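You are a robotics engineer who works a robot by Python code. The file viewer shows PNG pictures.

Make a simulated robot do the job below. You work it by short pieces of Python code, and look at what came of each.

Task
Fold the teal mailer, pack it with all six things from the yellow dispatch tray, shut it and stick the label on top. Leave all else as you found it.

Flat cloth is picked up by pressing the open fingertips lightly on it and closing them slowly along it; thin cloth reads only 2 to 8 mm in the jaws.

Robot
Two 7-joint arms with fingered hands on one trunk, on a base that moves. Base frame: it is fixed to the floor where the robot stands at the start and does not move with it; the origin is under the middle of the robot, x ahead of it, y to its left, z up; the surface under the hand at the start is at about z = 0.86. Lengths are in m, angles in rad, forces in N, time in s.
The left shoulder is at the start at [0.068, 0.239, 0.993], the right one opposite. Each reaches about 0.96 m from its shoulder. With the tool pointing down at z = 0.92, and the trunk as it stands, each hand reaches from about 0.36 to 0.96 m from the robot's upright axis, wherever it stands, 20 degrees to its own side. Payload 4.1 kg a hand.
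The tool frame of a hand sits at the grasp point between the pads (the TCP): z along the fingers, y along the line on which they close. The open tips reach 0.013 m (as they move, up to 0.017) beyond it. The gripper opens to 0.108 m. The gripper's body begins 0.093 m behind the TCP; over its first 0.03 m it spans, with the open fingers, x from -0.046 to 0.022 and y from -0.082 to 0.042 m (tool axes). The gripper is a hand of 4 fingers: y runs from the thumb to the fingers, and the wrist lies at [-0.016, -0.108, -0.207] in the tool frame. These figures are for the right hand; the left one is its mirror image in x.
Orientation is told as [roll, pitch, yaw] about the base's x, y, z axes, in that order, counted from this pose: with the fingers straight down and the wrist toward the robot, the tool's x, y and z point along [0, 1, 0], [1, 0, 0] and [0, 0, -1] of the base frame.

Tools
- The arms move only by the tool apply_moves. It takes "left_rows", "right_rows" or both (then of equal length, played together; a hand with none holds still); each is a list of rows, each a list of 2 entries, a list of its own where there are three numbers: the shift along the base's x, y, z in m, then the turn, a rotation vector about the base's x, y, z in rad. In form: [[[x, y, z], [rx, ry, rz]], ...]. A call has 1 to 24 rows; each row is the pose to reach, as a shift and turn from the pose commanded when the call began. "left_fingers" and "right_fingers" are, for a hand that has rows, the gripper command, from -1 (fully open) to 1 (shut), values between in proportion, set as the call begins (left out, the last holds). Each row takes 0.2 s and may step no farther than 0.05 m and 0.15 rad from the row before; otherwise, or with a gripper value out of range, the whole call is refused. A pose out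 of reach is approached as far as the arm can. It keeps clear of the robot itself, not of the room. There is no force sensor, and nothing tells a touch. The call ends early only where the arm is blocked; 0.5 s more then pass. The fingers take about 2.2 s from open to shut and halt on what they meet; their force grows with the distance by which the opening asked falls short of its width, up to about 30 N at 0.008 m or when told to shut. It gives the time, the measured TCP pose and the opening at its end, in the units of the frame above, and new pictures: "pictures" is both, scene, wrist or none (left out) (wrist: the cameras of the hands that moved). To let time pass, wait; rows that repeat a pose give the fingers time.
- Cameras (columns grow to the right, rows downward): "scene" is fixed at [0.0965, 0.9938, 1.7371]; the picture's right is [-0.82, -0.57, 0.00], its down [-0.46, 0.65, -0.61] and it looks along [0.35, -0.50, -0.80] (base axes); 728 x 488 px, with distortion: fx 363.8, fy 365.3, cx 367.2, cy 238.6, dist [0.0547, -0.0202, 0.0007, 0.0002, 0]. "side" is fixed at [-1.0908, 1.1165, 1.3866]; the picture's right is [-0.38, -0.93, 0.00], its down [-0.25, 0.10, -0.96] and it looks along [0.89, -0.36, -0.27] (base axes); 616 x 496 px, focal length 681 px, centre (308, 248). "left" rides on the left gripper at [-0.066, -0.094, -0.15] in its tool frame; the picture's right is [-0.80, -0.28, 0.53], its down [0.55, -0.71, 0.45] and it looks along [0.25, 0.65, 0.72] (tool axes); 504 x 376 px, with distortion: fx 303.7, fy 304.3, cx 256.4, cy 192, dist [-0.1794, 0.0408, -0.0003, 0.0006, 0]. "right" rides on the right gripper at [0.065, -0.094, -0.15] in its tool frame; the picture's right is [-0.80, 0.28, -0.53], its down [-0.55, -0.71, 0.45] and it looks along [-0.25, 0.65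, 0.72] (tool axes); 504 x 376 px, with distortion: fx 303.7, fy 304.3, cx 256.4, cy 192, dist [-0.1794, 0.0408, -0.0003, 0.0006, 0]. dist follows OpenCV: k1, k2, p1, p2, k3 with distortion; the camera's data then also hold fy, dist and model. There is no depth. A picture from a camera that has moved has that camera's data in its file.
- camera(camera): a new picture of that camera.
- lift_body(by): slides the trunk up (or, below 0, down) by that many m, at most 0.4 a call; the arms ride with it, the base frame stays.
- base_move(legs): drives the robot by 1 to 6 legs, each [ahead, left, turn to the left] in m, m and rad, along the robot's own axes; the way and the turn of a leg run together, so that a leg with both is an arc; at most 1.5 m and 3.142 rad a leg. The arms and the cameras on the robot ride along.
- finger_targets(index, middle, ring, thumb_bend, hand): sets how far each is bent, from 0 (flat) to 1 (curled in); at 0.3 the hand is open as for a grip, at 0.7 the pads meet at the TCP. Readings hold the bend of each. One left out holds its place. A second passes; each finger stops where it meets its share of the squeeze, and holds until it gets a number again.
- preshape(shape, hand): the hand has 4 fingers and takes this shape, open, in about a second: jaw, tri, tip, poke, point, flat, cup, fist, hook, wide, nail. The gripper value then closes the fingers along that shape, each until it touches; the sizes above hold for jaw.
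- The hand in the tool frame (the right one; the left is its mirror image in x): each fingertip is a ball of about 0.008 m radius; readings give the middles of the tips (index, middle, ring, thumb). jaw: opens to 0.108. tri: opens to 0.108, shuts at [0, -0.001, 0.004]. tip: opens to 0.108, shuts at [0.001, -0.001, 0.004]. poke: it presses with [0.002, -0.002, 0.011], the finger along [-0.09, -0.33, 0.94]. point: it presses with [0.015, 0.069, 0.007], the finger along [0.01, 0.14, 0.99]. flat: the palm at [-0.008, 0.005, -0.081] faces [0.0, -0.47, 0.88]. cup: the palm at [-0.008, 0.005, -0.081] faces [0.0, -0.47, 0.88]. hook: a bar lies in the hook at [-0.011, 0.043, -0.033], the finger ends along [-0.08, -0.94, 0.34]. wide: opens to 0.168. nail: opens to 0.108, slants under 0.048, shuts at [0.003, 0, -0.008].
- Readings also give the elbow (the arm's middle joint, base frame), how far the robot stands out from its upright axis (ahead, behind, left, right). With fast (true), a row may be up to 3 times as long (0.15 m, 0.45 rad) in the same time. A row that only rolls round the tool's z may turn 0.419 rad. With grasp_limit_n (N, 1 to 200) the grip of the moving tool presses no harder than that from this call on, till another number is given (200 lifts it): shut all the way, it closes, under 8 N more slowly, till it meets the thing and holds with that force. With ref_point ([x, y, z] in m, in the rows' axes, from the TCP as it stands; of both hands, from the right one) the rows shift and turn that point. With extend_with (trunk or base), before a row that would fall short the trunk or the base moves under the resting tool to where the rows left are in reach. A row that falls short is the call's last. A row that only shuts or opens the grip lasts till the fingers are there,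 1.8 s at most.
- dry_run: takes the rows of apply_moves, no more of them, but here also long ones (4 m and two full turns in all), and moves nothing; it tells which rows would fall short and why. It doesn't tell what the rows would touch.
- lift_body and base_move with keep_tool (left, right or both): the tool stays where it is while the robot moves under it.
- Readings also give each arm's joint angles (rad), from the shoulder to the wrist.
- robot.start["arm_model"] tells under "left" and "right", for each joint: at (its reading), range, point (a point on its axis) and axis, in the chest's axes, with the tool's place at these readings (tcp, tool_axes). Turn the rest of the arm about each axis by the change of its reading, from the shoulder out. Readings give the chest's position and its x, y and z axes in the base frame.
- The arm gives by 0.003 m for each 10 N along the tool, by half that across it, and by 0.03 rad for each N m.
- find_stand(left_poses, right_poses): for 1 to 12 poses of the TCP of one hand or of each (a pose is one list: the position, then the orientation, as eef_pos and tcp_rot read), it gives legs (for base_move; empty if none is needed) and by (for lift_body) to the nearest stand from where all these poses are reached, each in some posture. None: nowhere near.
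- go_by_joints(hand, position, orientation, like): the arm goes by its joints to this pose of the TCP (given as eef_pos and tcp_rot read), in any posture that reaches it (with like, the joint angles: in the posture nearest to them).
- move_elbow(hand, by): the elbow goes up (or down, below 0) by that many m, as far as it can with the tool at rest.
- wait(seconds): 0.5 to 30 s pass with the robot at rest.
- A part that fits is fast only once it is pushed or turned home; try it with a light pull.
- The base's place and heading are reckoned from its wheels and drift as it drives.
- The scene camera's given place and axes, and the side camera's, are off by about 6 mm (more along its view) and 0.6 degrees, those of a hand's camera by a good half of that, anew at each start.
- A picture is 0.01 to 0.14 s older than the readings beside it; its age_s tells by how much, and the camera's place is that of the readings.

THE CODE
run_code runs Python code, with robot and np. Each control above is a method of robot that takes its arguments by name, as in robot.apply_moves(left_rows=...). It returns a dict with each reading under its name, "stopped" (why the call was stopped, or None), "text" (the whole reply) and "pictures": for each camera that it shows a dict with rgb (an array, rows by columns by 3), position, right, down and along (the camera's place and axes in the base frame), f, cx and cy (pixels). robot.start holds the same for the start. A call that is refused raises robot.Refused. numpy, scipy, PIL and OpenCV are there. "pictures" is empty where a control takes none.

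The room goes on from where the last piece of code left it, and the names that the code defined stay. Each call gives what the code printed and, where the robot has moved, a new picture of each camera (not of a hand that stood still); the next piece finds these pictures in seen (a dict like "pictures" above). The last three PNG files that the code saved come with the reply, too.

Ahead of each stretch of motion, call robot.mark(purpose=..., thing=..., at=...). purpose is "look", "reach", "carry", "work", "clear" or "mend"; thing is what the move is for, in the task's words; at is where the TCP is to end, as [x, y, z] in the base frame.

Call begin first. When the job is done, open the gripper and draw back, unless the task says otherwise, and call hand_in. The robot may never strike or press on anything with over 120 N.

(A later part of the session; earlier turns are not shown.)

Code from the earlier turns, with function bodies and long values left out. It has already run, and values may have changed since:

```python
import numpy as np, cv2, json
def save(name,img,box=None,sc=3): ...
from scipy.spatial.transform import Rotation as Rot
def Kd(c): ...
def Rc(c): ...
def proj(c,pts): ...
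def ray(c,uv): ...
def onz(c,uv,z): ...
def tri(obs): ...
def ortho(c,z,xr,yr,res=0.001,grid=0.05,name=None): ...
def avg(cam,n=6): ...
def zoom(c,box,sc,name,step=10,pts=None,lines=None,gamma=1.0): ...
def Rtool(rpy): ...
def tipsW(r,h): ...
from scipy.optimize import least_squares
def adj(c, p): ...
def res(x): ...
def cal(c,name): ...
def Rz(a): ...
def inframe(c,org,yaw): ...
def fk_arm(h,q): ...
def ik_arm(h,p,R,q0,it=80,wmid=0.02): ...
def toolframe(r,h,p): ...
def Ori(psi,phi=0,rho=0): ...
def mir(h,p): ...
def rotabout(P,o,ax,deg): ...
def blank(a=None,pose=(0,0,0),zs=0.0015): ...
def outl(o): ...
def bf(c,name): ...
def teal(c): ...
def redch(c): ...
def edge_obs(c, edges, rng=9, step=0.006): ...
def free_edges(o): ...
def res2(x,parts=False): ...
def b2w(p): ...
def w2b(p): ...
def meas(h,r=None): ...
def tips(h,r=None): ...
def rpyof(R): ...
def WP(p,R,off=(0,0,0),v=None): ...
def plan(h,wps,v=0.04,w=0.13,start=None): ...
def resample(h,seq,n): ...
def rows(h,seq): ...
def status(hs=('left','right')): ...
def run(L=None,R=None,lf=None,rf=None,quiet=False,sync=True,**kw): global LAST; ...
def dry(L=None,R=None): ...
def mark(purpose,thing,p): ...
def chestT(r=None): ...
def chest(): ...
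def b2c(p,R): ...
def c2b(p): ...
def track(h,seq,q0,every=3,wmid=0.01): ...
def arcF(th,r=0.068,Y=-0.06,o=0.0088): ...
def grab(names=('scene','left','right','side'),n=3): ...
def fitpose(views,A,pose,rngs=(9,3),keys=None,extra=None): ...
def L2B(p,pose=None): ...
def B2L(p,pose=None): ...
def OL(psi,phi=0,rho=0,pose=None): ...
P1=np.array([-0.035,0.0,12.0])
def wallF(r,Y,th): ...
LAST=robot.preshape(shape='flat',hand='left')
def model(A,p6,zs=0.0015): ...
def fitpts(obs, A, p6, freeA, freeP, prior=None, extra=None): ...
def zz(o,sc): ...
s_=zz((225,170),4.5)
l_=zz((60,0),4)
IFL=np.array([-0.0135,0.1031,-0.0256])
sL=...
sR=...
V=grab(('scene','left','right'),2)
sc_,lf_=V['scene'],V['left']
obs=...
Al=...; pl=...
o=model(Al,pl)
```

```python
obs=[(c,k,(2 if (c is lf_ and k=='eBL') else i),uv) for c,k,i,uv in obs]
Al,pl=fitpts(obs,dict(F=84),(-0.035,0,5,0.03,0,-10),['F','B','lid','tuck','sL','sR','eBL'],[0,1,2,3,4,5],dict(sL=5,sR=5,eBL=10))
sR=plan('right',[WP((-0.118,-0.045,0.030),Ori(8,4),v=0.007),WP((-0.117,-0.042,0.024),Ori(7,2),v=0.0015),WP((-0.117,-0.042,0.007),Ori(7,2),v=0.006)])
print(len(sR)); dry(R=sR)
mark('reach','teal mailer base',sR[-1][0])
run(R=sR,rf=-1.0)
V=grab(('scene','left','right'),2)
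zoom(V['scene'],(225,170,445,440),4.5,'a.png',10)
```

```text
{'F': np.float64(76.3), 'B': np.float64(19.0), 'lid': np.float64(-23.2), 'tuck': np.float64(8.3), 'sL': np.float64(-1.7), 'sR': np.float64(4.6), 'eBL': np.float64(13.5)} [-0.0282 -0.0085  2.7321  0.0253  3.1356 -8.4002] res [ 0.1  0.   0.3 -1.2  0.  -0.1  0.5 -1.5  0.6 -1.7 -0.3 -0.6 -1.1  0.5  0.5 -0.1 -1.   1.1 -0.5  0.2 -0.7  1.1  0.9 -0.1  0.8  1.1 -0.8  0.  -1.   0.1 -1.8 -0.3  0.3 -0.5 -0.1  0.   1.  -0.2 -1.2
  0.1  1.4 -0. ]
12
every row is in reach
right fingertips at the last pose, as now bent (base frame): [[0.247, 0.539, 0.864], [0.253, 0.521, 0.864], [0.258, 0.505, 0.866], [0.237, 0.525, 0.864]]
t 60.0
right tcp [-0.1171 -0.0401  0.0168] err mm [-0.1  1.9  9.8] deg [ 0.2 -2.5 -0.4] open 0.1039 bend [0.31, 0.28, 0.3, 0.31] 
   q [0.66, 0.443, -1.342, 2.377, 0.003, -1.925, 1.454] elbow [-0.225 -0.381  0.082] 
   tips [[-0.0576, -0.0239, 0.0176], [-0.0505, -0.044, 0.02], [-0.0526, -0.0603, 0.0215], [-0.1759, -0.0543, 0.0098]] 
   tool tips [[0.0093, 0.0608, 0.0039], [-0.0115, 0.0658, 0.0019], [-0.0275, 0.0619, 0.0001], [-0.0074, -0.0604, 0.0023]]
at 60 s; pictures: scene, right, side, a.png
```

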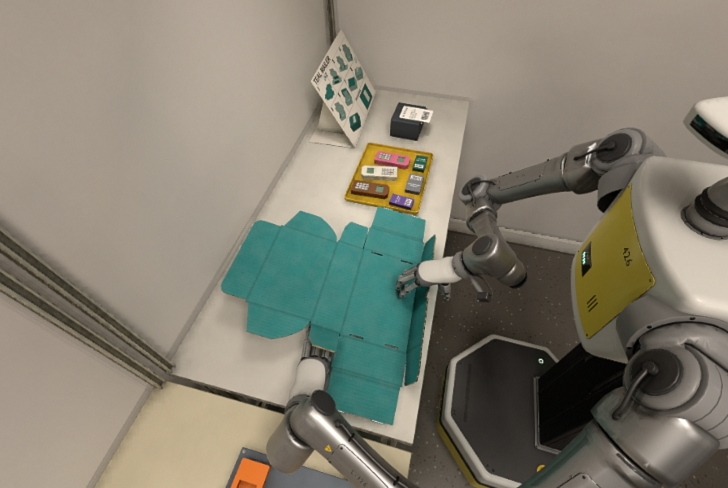

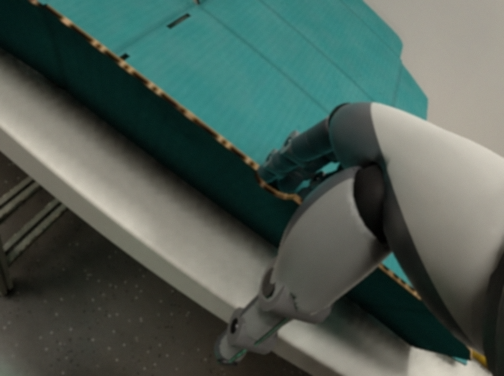

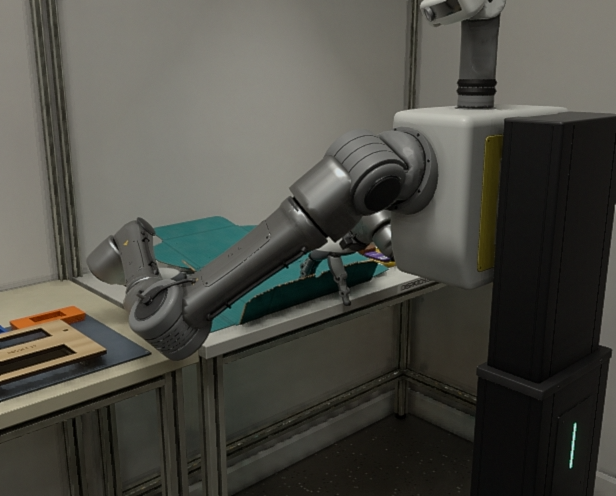

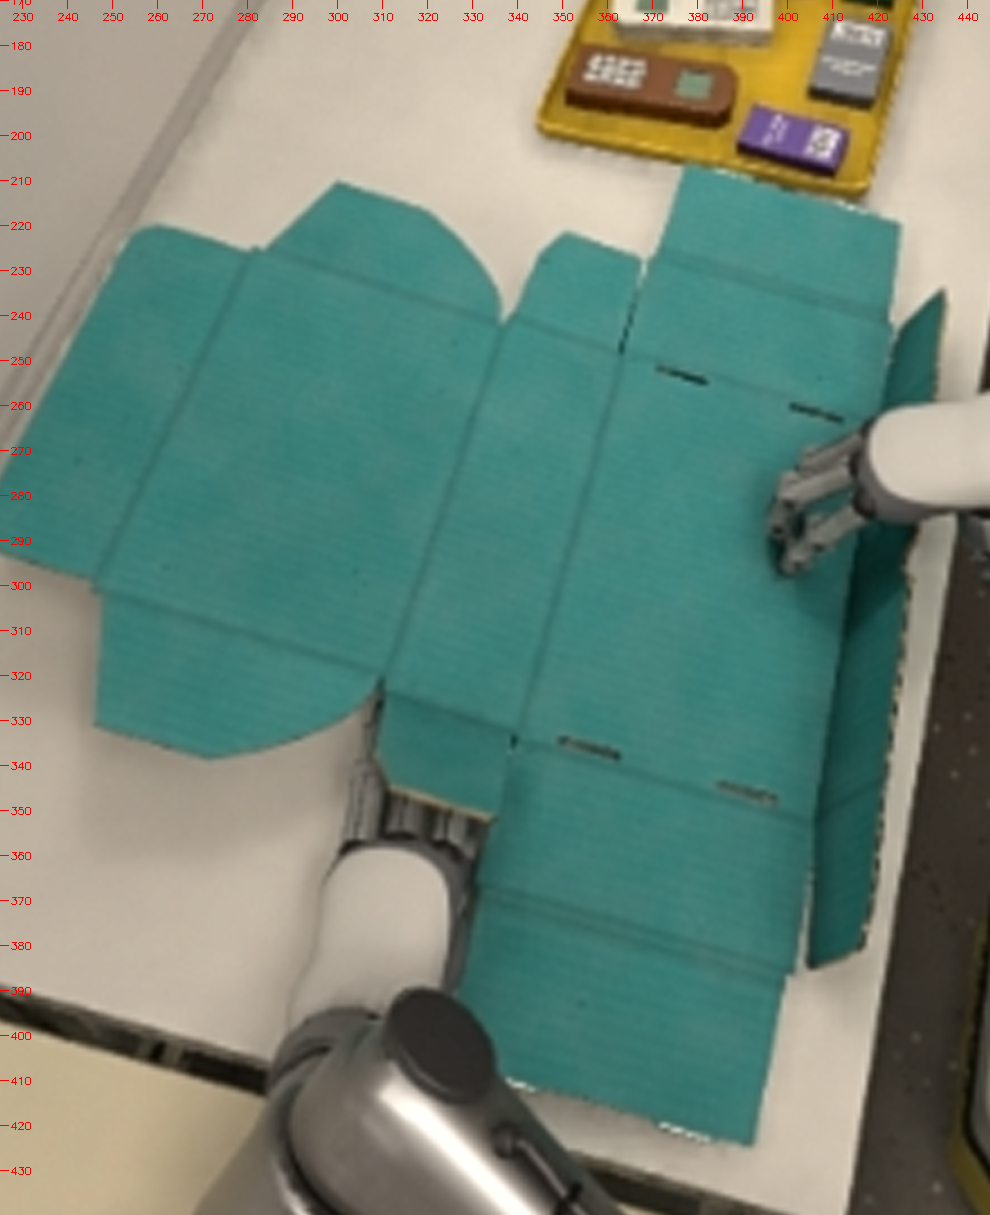

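```python
status(['left'])
sc_,lf_=V['scene'],V['left']
obs=[(sc_,'wL',5,s_(94,724)),(sc_,'wL',4,s_(209,760)),(sc_,'wR',5,s_(337,181)),(sc_,'wR',4,s_(429,210)),(sc_,'eBR',3,s_(567,232)),(sc_,'iR',1,s_(902,224)),(sc_,'iR',2,s_(685,163)),
(sc_,'iL',1,s_(754,1145)),(sc_,'slotL1','c',s_(590,748)),(sc_,'slotL-1','c',s_(747,793)),(sc_,'slotR1','c',s_(682,375)),(sc_,'slotR-1','c',s_(817,412)),(sc_,'tuck',7,s_(94,580)),(sc_,'tuck',0,s_(248,249)),(sc_,'tuck',2,s_(143,227)),(sc_,'eFL',2,s_(808,969)),(sc_,'eFL',3,s_(864,949)),(sc_,'eFR',3,s_(943,289)),(sc_,'eBL',3,s_(388,789)),(sc_,'eBL',2,s_(492,820))]
Al,pl=fitpts(obs,dict(F=76,B=10,eBL=30),(-0.01,-0.01,2,0.015,0,-8),['F','B','lid','tuck','sL','sR','eBL'],[0,1,2,3,4,5],dict(sL=5,sR=5,lid=5,tuck=3),lambda o:[(o['base'][0][2]-0.0015)/0.001])
o=model(Al,pl)
for k in('base','B','eBL','iL','iR'): print(k,o[k].round(3).tolist())
zoom(V['left'],(0,0,504,376),2.5,'a.png',20,lines=outl(o),gamma=0.7)
zoom(V['side'],(130,200,420,340),4.5,'b.png',20,lines=outl(o),gamma=0.7)
```

```text
left tcp [ 0.0857  0.211  -0.0257] err mm [-3.7  0.4  1.5] deg [0.4 0.1 0.7] open 0.1037 bend [0.02, 0.01, 0.0, 0.7] 
   q [0.499, 0.745, -0.328, 1.574, 1.644, -1.241, -0.991] elbow [-0.275  0.442  0.128] 
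   tips [[0.0949, 0.1219, 0.0269], [0.12, 0.1138, 0.0276], [0.14, 0.1294, 0.0307], [0.0818, 0.1667, 0.0193]] 
   tool tips [[-0.0107, 0.1007, -0.0233], [0.012, 0.1137, -0.0199], [0.035, 0.1043, -0.0262], [-0.0136, 0.0539, -0.0301]]
{'F': np.float64(71.5), 'B': np.float64(4.1), 'eBL': np.float64(35.0), 'lid': np.float64(-1.0), 'tuck': np.float64(-0.8), 'sL': np.float64(-0.9), 'sR': np.float64(3.3)} [ -0.0132  -0.012    2.6444   0.0166   0.2669 -10.8558] res [-0.1  0.1  0.2 -0.4 -0.3 -0.1 -0.8 -0.1 -0.6 -0.  -0.2  0.2  0.1 -0.   0.4  0.4  0.4 -0.   0.4 -0.1  0.1  0.1 -0.2  0.4  0.4  0.2  0.7  0.4 -0.1 -0.3 -1.2 -0.6 -0.3  0.1  0.7 -0.1  0.1 -0.1 -0.2
  0. ]
base [[-0.09, -0.148, 0.002], [-0.102, 0.117, 0.003], [0.063, 0.124, 0.035], [0.075, -0.141, 0.033]]
B [[0.075, -0.138, 0.033], [0.151, -0.134, 0.054], [0.139, 0.125, 0.055], [0.063, 0.121, 0.034]]
eBL [[0.066, 0.121, 0.035], [0.052, 0.181, 0.077], [0.055, 0.185, 0.08], [0.106, 0.188, 0.094], [0.122, 0.168, 0.083], [0.136, 0.124, 0.054]]
iL [[-0.103, 0.201, 0.002], [-0.103, 0.277, 0.002], [0.05, 0.284, 0.032], [0.056, 0.208, 0.033]]
iR [[-0.084, -0.232, 0.007], [-0.078, -0.308, 0.011], [0.075, -0.301, 0.04], [0.075, -0.225, 0.037]]
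Traceback (most recent call last):
  File "code33", line 10, in <module>
    zoom(V['side'],(130,200,420,340),4.5,'b.png',20,lines=outl(o),gamma=0.7)
         ~^^^^^^^^
KeyError: 'side'
at 60 s; pictures: a.png
```

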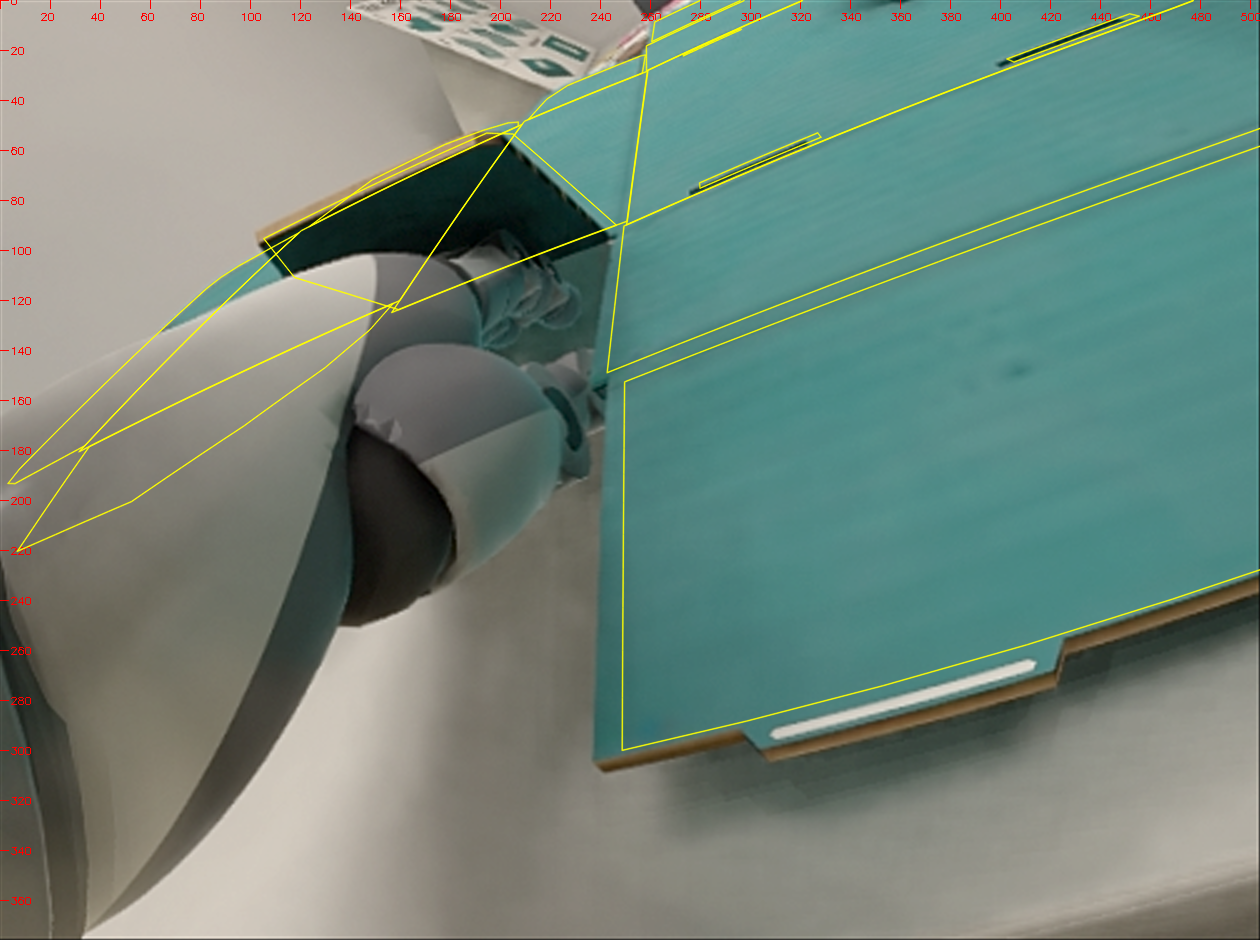

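```python
POSE=np.array([-0.012,-0.0117,2.6])
IFL=np.array([-0.0123,0.1043,-0.0269])
sL=plan('left',[WP(L2B((0.168,0.102,0.029)),OL(-86,18),IFL,0.015)])
mark('reach','teal mailer back wall',sL[-1][0])
run(L=sL); status(['right'])
sR=plan('right',[WP((-0.117,-0.042,0.034),Ori(7,2),v=0.014),WP((-0.088,-0.036,0.04),Ori(7,2),v=0.02),WP((-0.086,-0.036,-0.001),Ori(7,2),v=0.01)])
mark('reach','teal mailer base',sR[-1][0])
run(R=sR); status(['left'])
V=grab(('scene','left'),2)
zoom(V['scene'],(215,170,445,440),4.5,'a.png',10,lines=outl(blank(dict(F=72,B=20,eBL=25),POSE)))
```

```text
t 61.7
left tcp [ 0.1495  0.1902 -0.0296] err mm [-3.5  0.7 -0.8] deg [ 0.4  0.3 -0. ] open 0.1037 bend [0.01, 0.0, 0.0, 0.7] 
   q [0.724, 0.63, -0.377, 1.211, 1.679, -1.354, -1.192] elbow [-0.202  0.388  0.152] 
   tips [[0.1461, 0.0997, 0.0262], [0.1736, 0.0897, 0.0255], [0.195, 0.1033, 0.0267], [0.141, 0.1466, 0.0154]] 
   tool tips [[-0.014, 0.1022, -0.0261], [0.0122, 0.1145, -0.0216], [0.035, 0.1043, -0.0262], [-0.0136, 0.0539, -0.0301]]
right tcp [-0.1135 -0.0404  0.0143] err mm [3.5 1.6 7.3] deg [ 0.1 -2.5 -0.7] open 0.1039 bend [0.31, 0.27, 0.3, 0.31] 
   q [0.66, 0.445, -1.344, 2.37, 0.0, -1.922, 1.456] elbow [-0.221 -0.382  0.084] 
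   tips [[-0.054, -0.0245, 0.0152], [-0.045, -0.0403, 0.0163], [-0.0491, -0.061, 0.0192], [-0.1724, -0.0544, 0.0073]] 
   tool tips [[0.0093, 0.0608, 0.0039], [-0.0074, 0.068, 0.0034], [-0.0275, 0.0619, 0.0001], [-0.0074, -0.0604, 0.0023]]
t 64.3
right tcp [-0.084  -0.0342  0.0135] err mm [ 2.   1.8 14.5] deg [ 0.2 -2.3 -0.1] open 0.1023 bend [0.31, 0.3, 0.3, 0.31] 
   q [0.679, 0.445, -1.285, 2.299, 0.052, -1.847, 1.415] elbow [-0.217 -0.381  0.093] 
   tips [[-0.0246, -0.0177, 0.0141], [-0.0211, -0.0365, 0.0162], [-0.0194, -0.0541, 0.0181], [-0.1437, -0.0497, 0.0061]] 
   tool tips [[0.0093, 0.0608, 0.0039], [-0.0098, 0.0622, 0.002], [-0.0275, 0.0619, 0.0001], [-0.0081, -0.0616, 0.0028]]
left tcp [ 0.1494  0.1889 -0.029 ] err mm [-3.5 -0.6 -0.2] deg [0.6 0.2 0.3] open 0.0002 bend [0.03, 0.01, 0.0, 0.7] 
   q [0.728, 0.627, -0.382, 1.206, 1.672, -1.351, -1.189] elbow [-0.197  0.386  0.152] 
   tips [[0.1496, 0.0994, 0.0198], [0.1728, 0.09, 0.0219], [0.1953, 0.1021, 0.027], [0.1411, 0.1452, 0.0158]] 
   tool tips [[-0.0107, 0.0994, -0.02], [0.0112, 0.1116, -0.0185], [0.035, 0.1043, -0.0262], [-0.0136, 0.0539, -0.0301]]
at 65 s; pictures: scene, right, left, side, a.png
```

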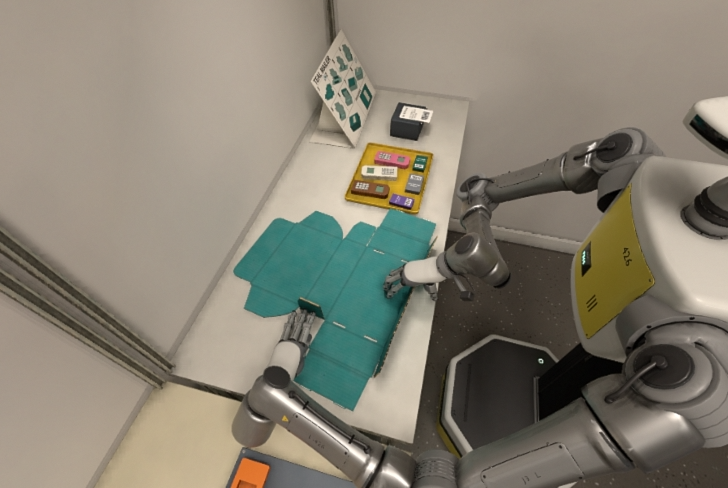

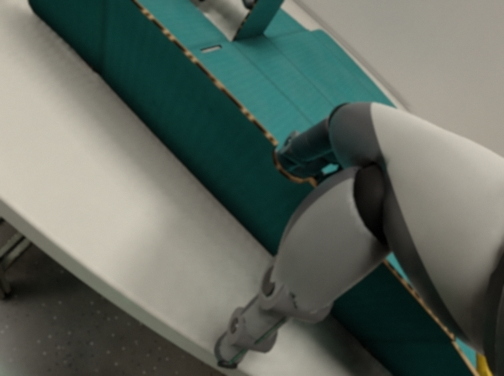

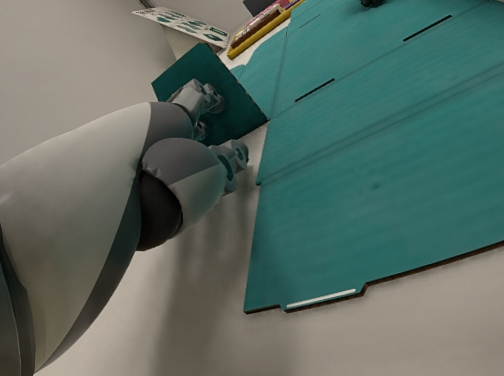

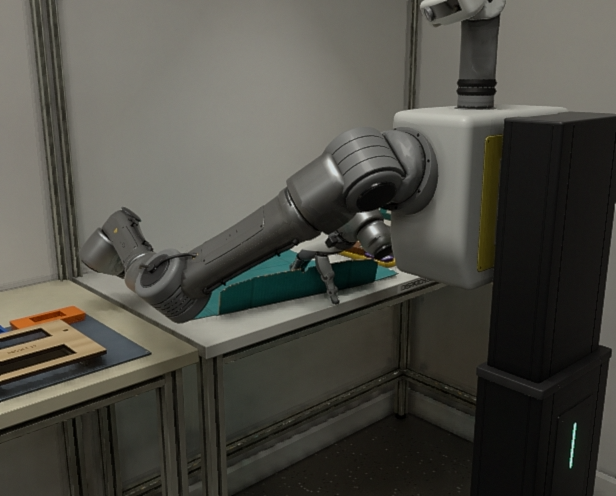

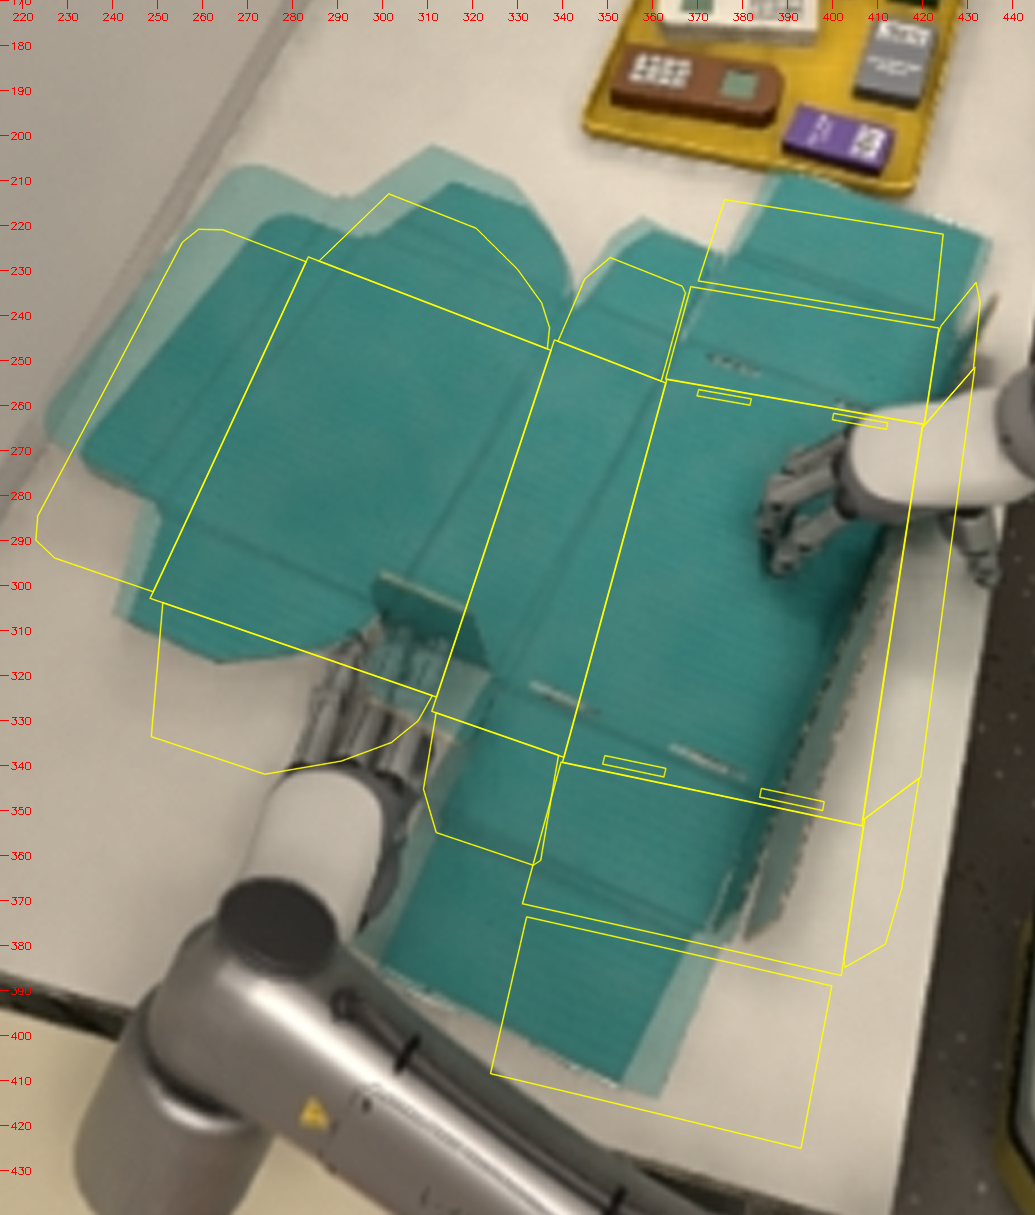

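```python
V=grab(('scene','left','right'),2); status()
zoom(V['scene'],(215,170,445,440),4.5,'a.png',10)
a=onz(V['scene'],(354,411),0.002)[:2]; b=onz(V['scene'],(434,224),0.002)[:2]
ang=np.degrees(np.arctan2(*(a-b)[::-1]))-90; c0=(a+b)/2+Rz(np.radians(ang))[:2,0]*0.078; print(c0,ang)
A=dict(F=72,eBL=70); POSE=fitpose([V['scene']],A,(c0[0],c0[1],ang),(5,2))
zoom(V['left'],(100,0,504,376),3,'b.png',20,lines=outl(blank(A,POSE)),gamma=0.7)
zoom(V['right'],(0,0,504,376),2.4,'c.png',20,lines=outl(blank(A,POSE)),gamma=0.7)
print(B2L(tips('left')),B2L(tips('right')))
```

```text
left tcp [ 0.1494  0.1889 -0.029 ] err mm [-3.5 -0.6 -0.2] deg [0.6 0.2 0.3] open 0.0002 bend [0.03, 0.01, 0.0, 0.7] 
   q [0.728, 0.627, -0.382, 1.206, 1.672, -1.351, -1.189] elbow [-0.197  0.386  0.152] 
   tips [[0.1496, 0.0994, 0.0198], [0.1728, 0.09, 0.0219], [0.1953, 0.1021, 0.027], [0.1411, 0.1452, 0.0158]] 
   tool tips [[-0.0107, 0.0994, -0.02], [0.0112, 0.1116, -0.0185], [0.035, 0.1043, -0.0262], [-0.0136, 0.0539, -0.0301]]
right tcp [-0.084  -0.0342  0.0135] err mm [ 2.   1.8 14.5] deg [ 0.2 -2.3 -0.1] open 0.1023 bend [0.31, 0.3, 0.3, 0.31] 
   q [0.679, 0.445, -1.285, 2.299, 0.052, -1.847, 1.415] elbow [-0.217 -0.381  0.093] 
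   tips [[-0.0246, -0.0177, 0.0141], [-0.0211, -0.0365, 0.0162], [-0.0194, -0.0541, 0.0181], [-0.1437, -0.0497, 0.0061]] 
   tool tips [[0.0093, 0.0608, 0.0039], [-0.0098, 0.0622, 0.002], [-0.0275, 0.0619, 0.0001], [-0.0081, -0.0616, 0.0028]]
[ 0.0167 -0.0294] -9.109459086991123
fit [ 0.0155 -0.0293 -9.9976] n 151 rms 0.49
[[0.1097 0.1501 0.0198]
 [0.1341 0.1448 0.0219]
 [0.1542 0.1606 0.027 ]
 [0.0934 0.1937 0.0158]] [[-0.0415  0.0046  0.0141]
 [-0.0348 -0.0134  0.0162]
 [-0.0301 -0.0304  0.0181]
 [-0.1533 -0.0476  0.0061]]
at 65 s; pictures: a.png, b.png, c.png
```

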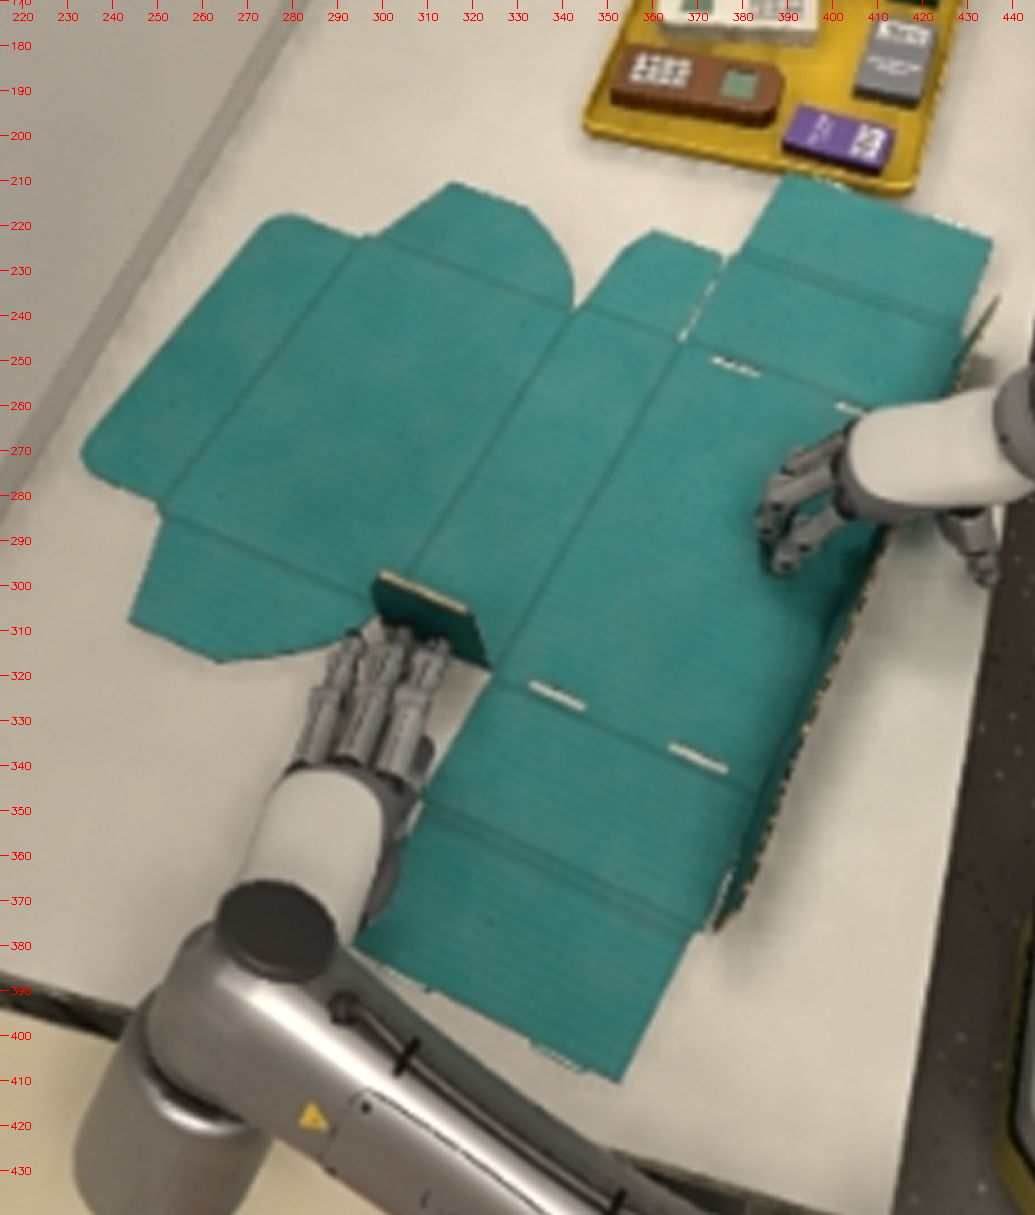

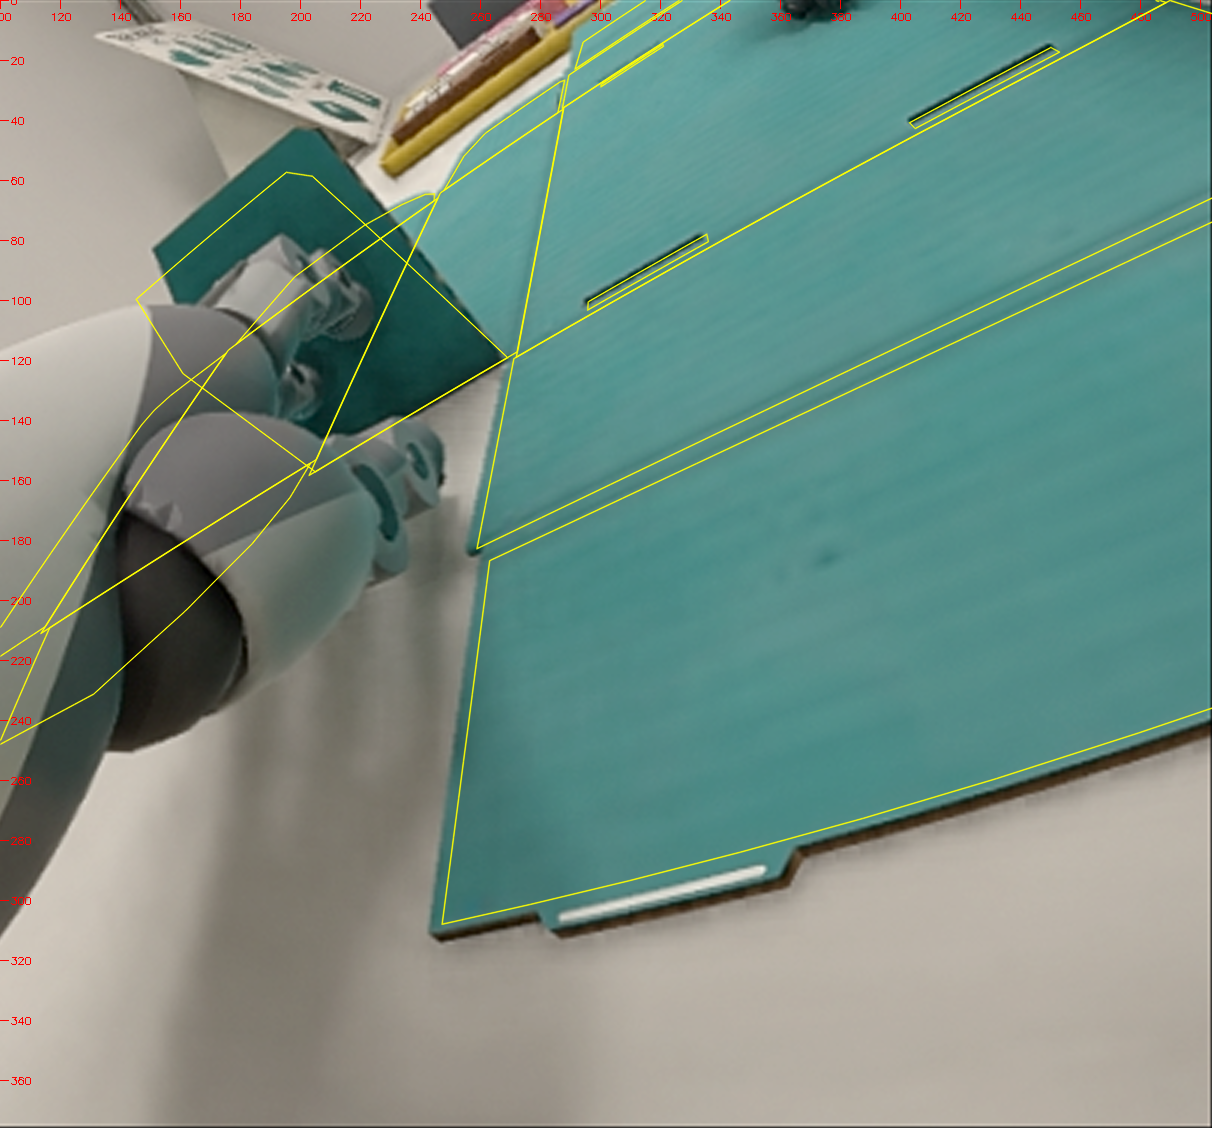

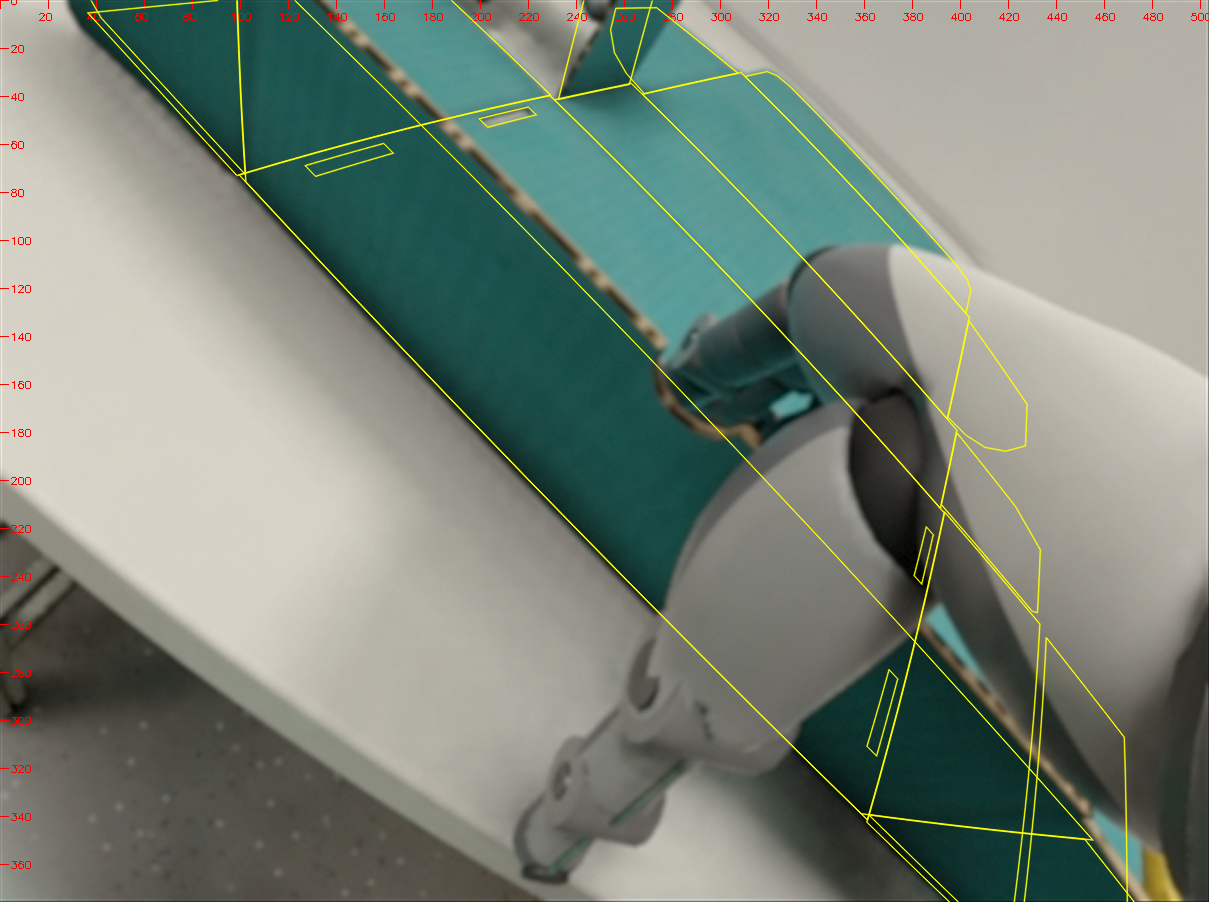

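```python
def grab(names=('scene','left','right','side'),n=1):
    global LAST
    out={}
    for k in names:
        acc=0
        for i in range(n):
            LAST=robot.camera(camera=k); c=LAST['pictures'][k]; acc=acc+c['rgb'].astype(float)
        c=dict(c); c['rgb']=(acc/n).round().astype(np.uint8); out[k]=bf(c,k)
    return out
V=grab(('scene',)); status()
P2=np.array([-0.043,-0.008,-14.0])
sL=plan('left',[WP(L2B((0.115,0.20,0.05)),OL(-76,12),IFL,0.025),WP(L2B((0.125,0.17,0.125),P2),OL(-86,0,0,P2))])
sR=plan('right',[WP(L2B(wallF(0.036,-0.022,82)),OL(3,5),v=0.01)])
print(len(sL),len(sR)); dry(sL,sR)
mark('mend','teal mailer',sR[-1][0])
run(sL,sR,rf=1.0,grasp_limit_n=18,quiet=True)
LAST=robot.preshape(shape='jaw',hand='left'); status()
sR=plan('right',[WP(L2B(wallF(0.037,-0.022,86),P2),OL(0,1,0,P2),v=0.015)])
dry(R=sR)
mark('mend','teal mailer',sR[-1][0])
run(R=sR)
V=grab(('scene','left'))
A=dict(F=84,eBL=45); POSE=fitpose([V['scene']],A,P2,(9,5,2))
zoom(V['scene'],(215,170,465,440),4.5,'a.png',10,lines=outl(blank(A,POSE)))
zoom(V['left'],(100,0,504,376),3,'b.png',20,lines=outl(blank(A,POSE)))
```

```text
Traceback (most recent call last):
  File "code36", line 11, in <module>
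    V=grab(('scene',)); status()
                        ~~~~~~^^
  File "code13", line 31, in status
    p,R=meas(h); print(h,'tcp',p.round(4),'err mm',((p-CMD[h][0])*1000).round(1),'deg',np.degrees(Rot.from_matrix(R@CMD[h][1].T).as_rotvec()).round(1),'open',LAST[h+'_opening'],'bend',LAST[h+'_bend'],'\n   q',LAST[h+'_joint angles'],'elbow',w2b(LAST[h+'_elbow']).round(3),'\n   tips',tips(h).round(4).tolist(),'\n   tool tips',LAST[h+'_fingertips'])
        ~~~~^^^
  File "code13", line 7, in meas
    r=r or LAST; return w2b(r[h+'_eef_pos']),Rz(YAW).T@Rtool(r[h+'_tcp_rot'])
                            ~^^^^^^^^^^^^^^
KeyError: 'left_eef_pos'
at 65 s; pictures: none, as the robot has not moved
```

```python
def grab(names=('scene','left','right','side'),n=1):
    return {k:bf(avg(k,n),k) for k in names}
LAST=robot.wait(seconds=0.5); status()
P2=np.array([-0.043,-0.008,-14.0])
sL=plan('left',[WP(L2B((0.115,0.20,0.05)),OL(-76,12),IFL,0.025),WP(L2B((0.125,0.08,0.15),P2),OL(-86,0,0,P2),IFL)])
sR=plan('right',[WP(L2B(wallF(0.036,-0.022,82)),OL(3,5),v=0.01)])
print(len(sL),len(sR),[ (p+R@IFL).round(3) for p,R in sL]); dry(sL,sR)
```

```text
left tcp [ 0.1494  0.1879 -0.0286] err mm [-3.6 -1.6  0.2] deg [-0.3  0.1  0.2] open 0.1038 bend [0.0, 0.0, 0.0, 0.7] 
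   q [0.726, 0.627, -0.372, 1.203, 1.686, -1.354, -1.199] elbow [-0.199  0.389  0.155] 
   tips [[0.1476, 0.097, 0.0297], [0.1729, 0.0874, 0.0371], [0.1964, 0.1007, 0.0289], [0.1409, 0.1449, 0.0169]] 
   tool tips [[-0.0126, 0.1038, -0.027], [0.0114, 0.118, -0.0301], [0.0363, 0.1056, -0.0257], [-0.0136, 0.0539, -0.0301]]
right tcp [-0.0834 -0.0359  0.0107] err mm [ 2.6  0.1 11.7] deg [-0.  -1.3 -0.9] open 0.1032 bend [0.31, 0.28, 0.3, 0.32] 
   q [0.679, 0.44, -1.274, 2.292, 0.068, -1.857, 1.421] elbow [-0.214 -0.381  0.087] 
   tips [[-0.0238, -0.0202, 0.0103], [-0.016, -0.0396, 0.0111], [-0.019, -0.0567, 0.0143], [-0.145, -0.0503, 0.0063]] 
   tool tips [[0.0093, 0.0608, 0.0039], [-0.0108, 0.0665, 0.0035], [-0.0275, 0.0619, 0.0001], [-0.0077, -0.0629, 0.0008]]
8 4 [array([0.155, 0.114, 0.036]), array([0.159, 0.131, 0.043]), array([0.163, 0.148, 0.05 ]), array([0.15 , 0.126, 0.07 ]), array([0.137, 0.104, 0.09 ]), array([0.124, 0.083, 0.11 ]), array([0.111, 0.061, 0.13 ]), array([0.098, 0.039, 0.15 ])]
every row is in reach
left fingertips at the last pose, as now bent (base frame): [[0.419, 0.678, 1.011], [0.445, 0.668, 1.014], [0.467, 0.685, 1.01], [0.409, 0.727, 1.014]]
right fingertips at the last pose, as now bent (base frame): [[0.34, 0.572, 0.898], [0.349, 0.553, 0.899], [0.349, 0.537, 0.901], [0.223, 0.527, 0.891]]
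at 66 s; pictures: scene, left, side
```

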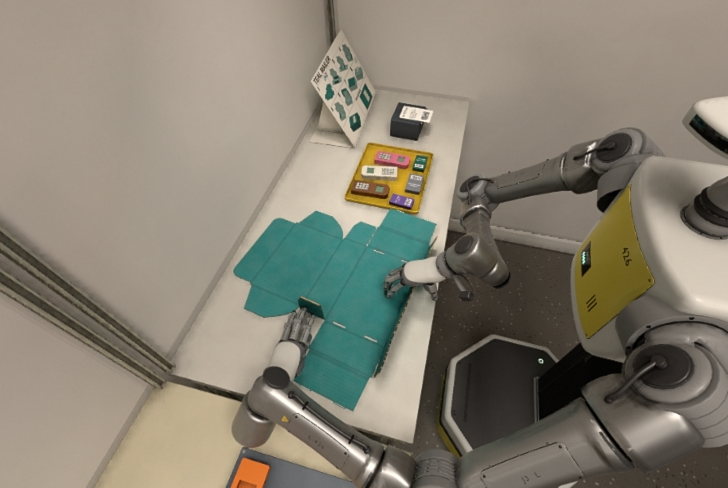

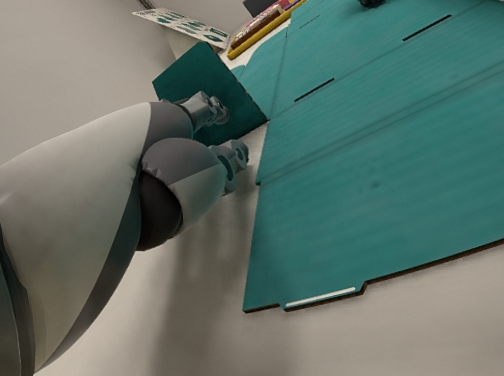

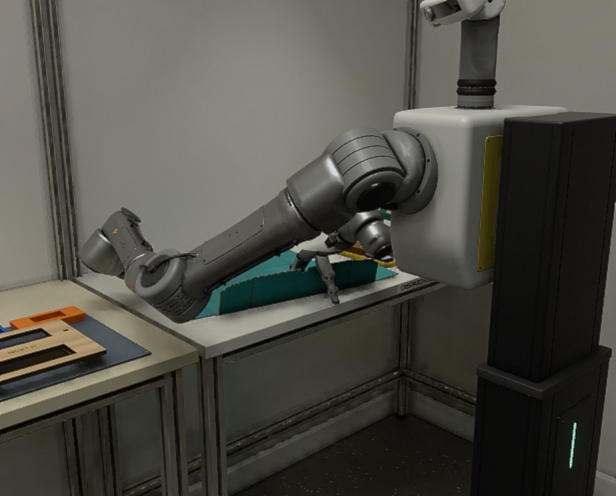

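```python
sL=plan('left',[WP(L2B((0.115,0.215,0.045)),OL(-76,13),IFL,0.025),WP(L2B((0.11,0.205,0.11)),OL(-82,6),IFL),WP(L2B((0.125,0.175,0.105),P2),OL(-86,0,0,P2))])
sR=plan('right',[WP((-0.085,-0.036,0.004),Ori(7,2),v=0.002),WP(L2B(wallF(0.036,-0.022,82)),OL(3,5),v=0.01)])
print(len(sL),len(sR))
mark('mend','teal mailer',sR[-1][0])
run(sL,sR,rf=1.0,grasp_limit_n=18,quiet=True,sync=False)
LAST=robot.preshape(shape='jaw',hand='left'); status()
sR=plan('right',[WP(L2B(wallF(0.037,-0.022,86),P2),OL(0,1,0,P2),v=0.015)])
dry(R=sR)
mark('mend','teal mailer',sR[-1][0])
run(R=sR)
V=grab(('scene','left'))
A=dict(F=84,eBL=45); POSE=fitpose([V['scene']],A,P2,(9,5,2))
zoom(V['scene'],(215,170,465,440),4.5,'a.png',10,lines=outl(blank(A,POSE)))
zoom(V['left'],(100,0,504,376),3,'b.png',20,lines=outl(blank(A,POSE)))
```

```text
9 7
left tcp [0.1188 0.1302 0.1067] err mm [-1.9 -1.4  1.7] deg [ 0.1 -0.1  0.2] open 0.1047 bend [0.3, 0.28, 0.26, 0.21] 
   q [0.953, 0.682, -0.534, 1.517, 1.623, -1.606, -0.902] elbow [-0.149  0.381  0.227] 
   tips [[0.0988, 0.0706, 0.1038], [0.1174, 0.0632, 0.1027], [0.1346, 0.0577, 0.1087], [0.1351, 0.1854, 0.1041]] 
   tool tips [[-0.0096, 0.0621, 0.0028], [0.01, 0.0663, 0.0039], [0.0279, 0.0688, -0.0021], [0.0067, -0.0572, 0.0027]]
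right tcp [-0.0765 -0.0349  0.0363] err mm [-0.4  0.6 -0.7] deg [-0.2 -0.1  0.1] open 0.0537 bend [0.7, 0.63, 0.7, 0.31] 
   q [1.066, 0.496, -1.546, 2.335, 0.36, -1.974, 2.03] elbow [-0.126 -0.363  0.207] 
   tips [[-0.0703, -0.0262, 0.0319], [-0.0617, -0.047, 0.0337], [-0.0726, -0.0641, 0.0364], [-0.1379, -0.0347, 0.0291]] 
   tool tips [[0.0094, 0.0047, 0.0048], [-0.0102, 0.0159, 0.004], [-0.0285, 0.0074, 0.0006], [-0.0071, -0.0613, 0.0018]]
every row is in reach
right fingertips at the last pose, as now bent (base frame): [[0.223, 0.564, 0.894], [0.231, 0.546, 0.893], [0.227, 0.528, 0.897], [0.16, 0.542, 0.895]]
t 71.4
right tcp [-0.131  -0.0076  0.0382] err mm [ 1.5  0.7 -0. ] deg [ 0.1 -0.2 -0.1] open 0.0049 bend [0.74, 0.74, 0.72, 0.56] 
   q [1.292, 0.377, -1.677, 2.403, 0.696, -2.023, 2.496] elbow [-0.09  -0.299  0.269] 
   tips [[-0.1375, 0.0001, 0.0388], [-0.1407, -0.0166, 0.0376], [-0.1376, -0.0349, 0.039], [-0.1527, -0.0025, 0.036]] 
   tool tips [[0.0059, -0.0082, -0.0008], [-0.0111, -0.0072, 0.0004], [-0.0281, 0.0002, -0.0009], [-0.0003, -0.0224, 0.0017]]
fit [ -0.0532  -0.0019 -11.0419] n 101 rms 0.11
at 71 s; pictures: scene, right, left, side, a.png, b.png
```

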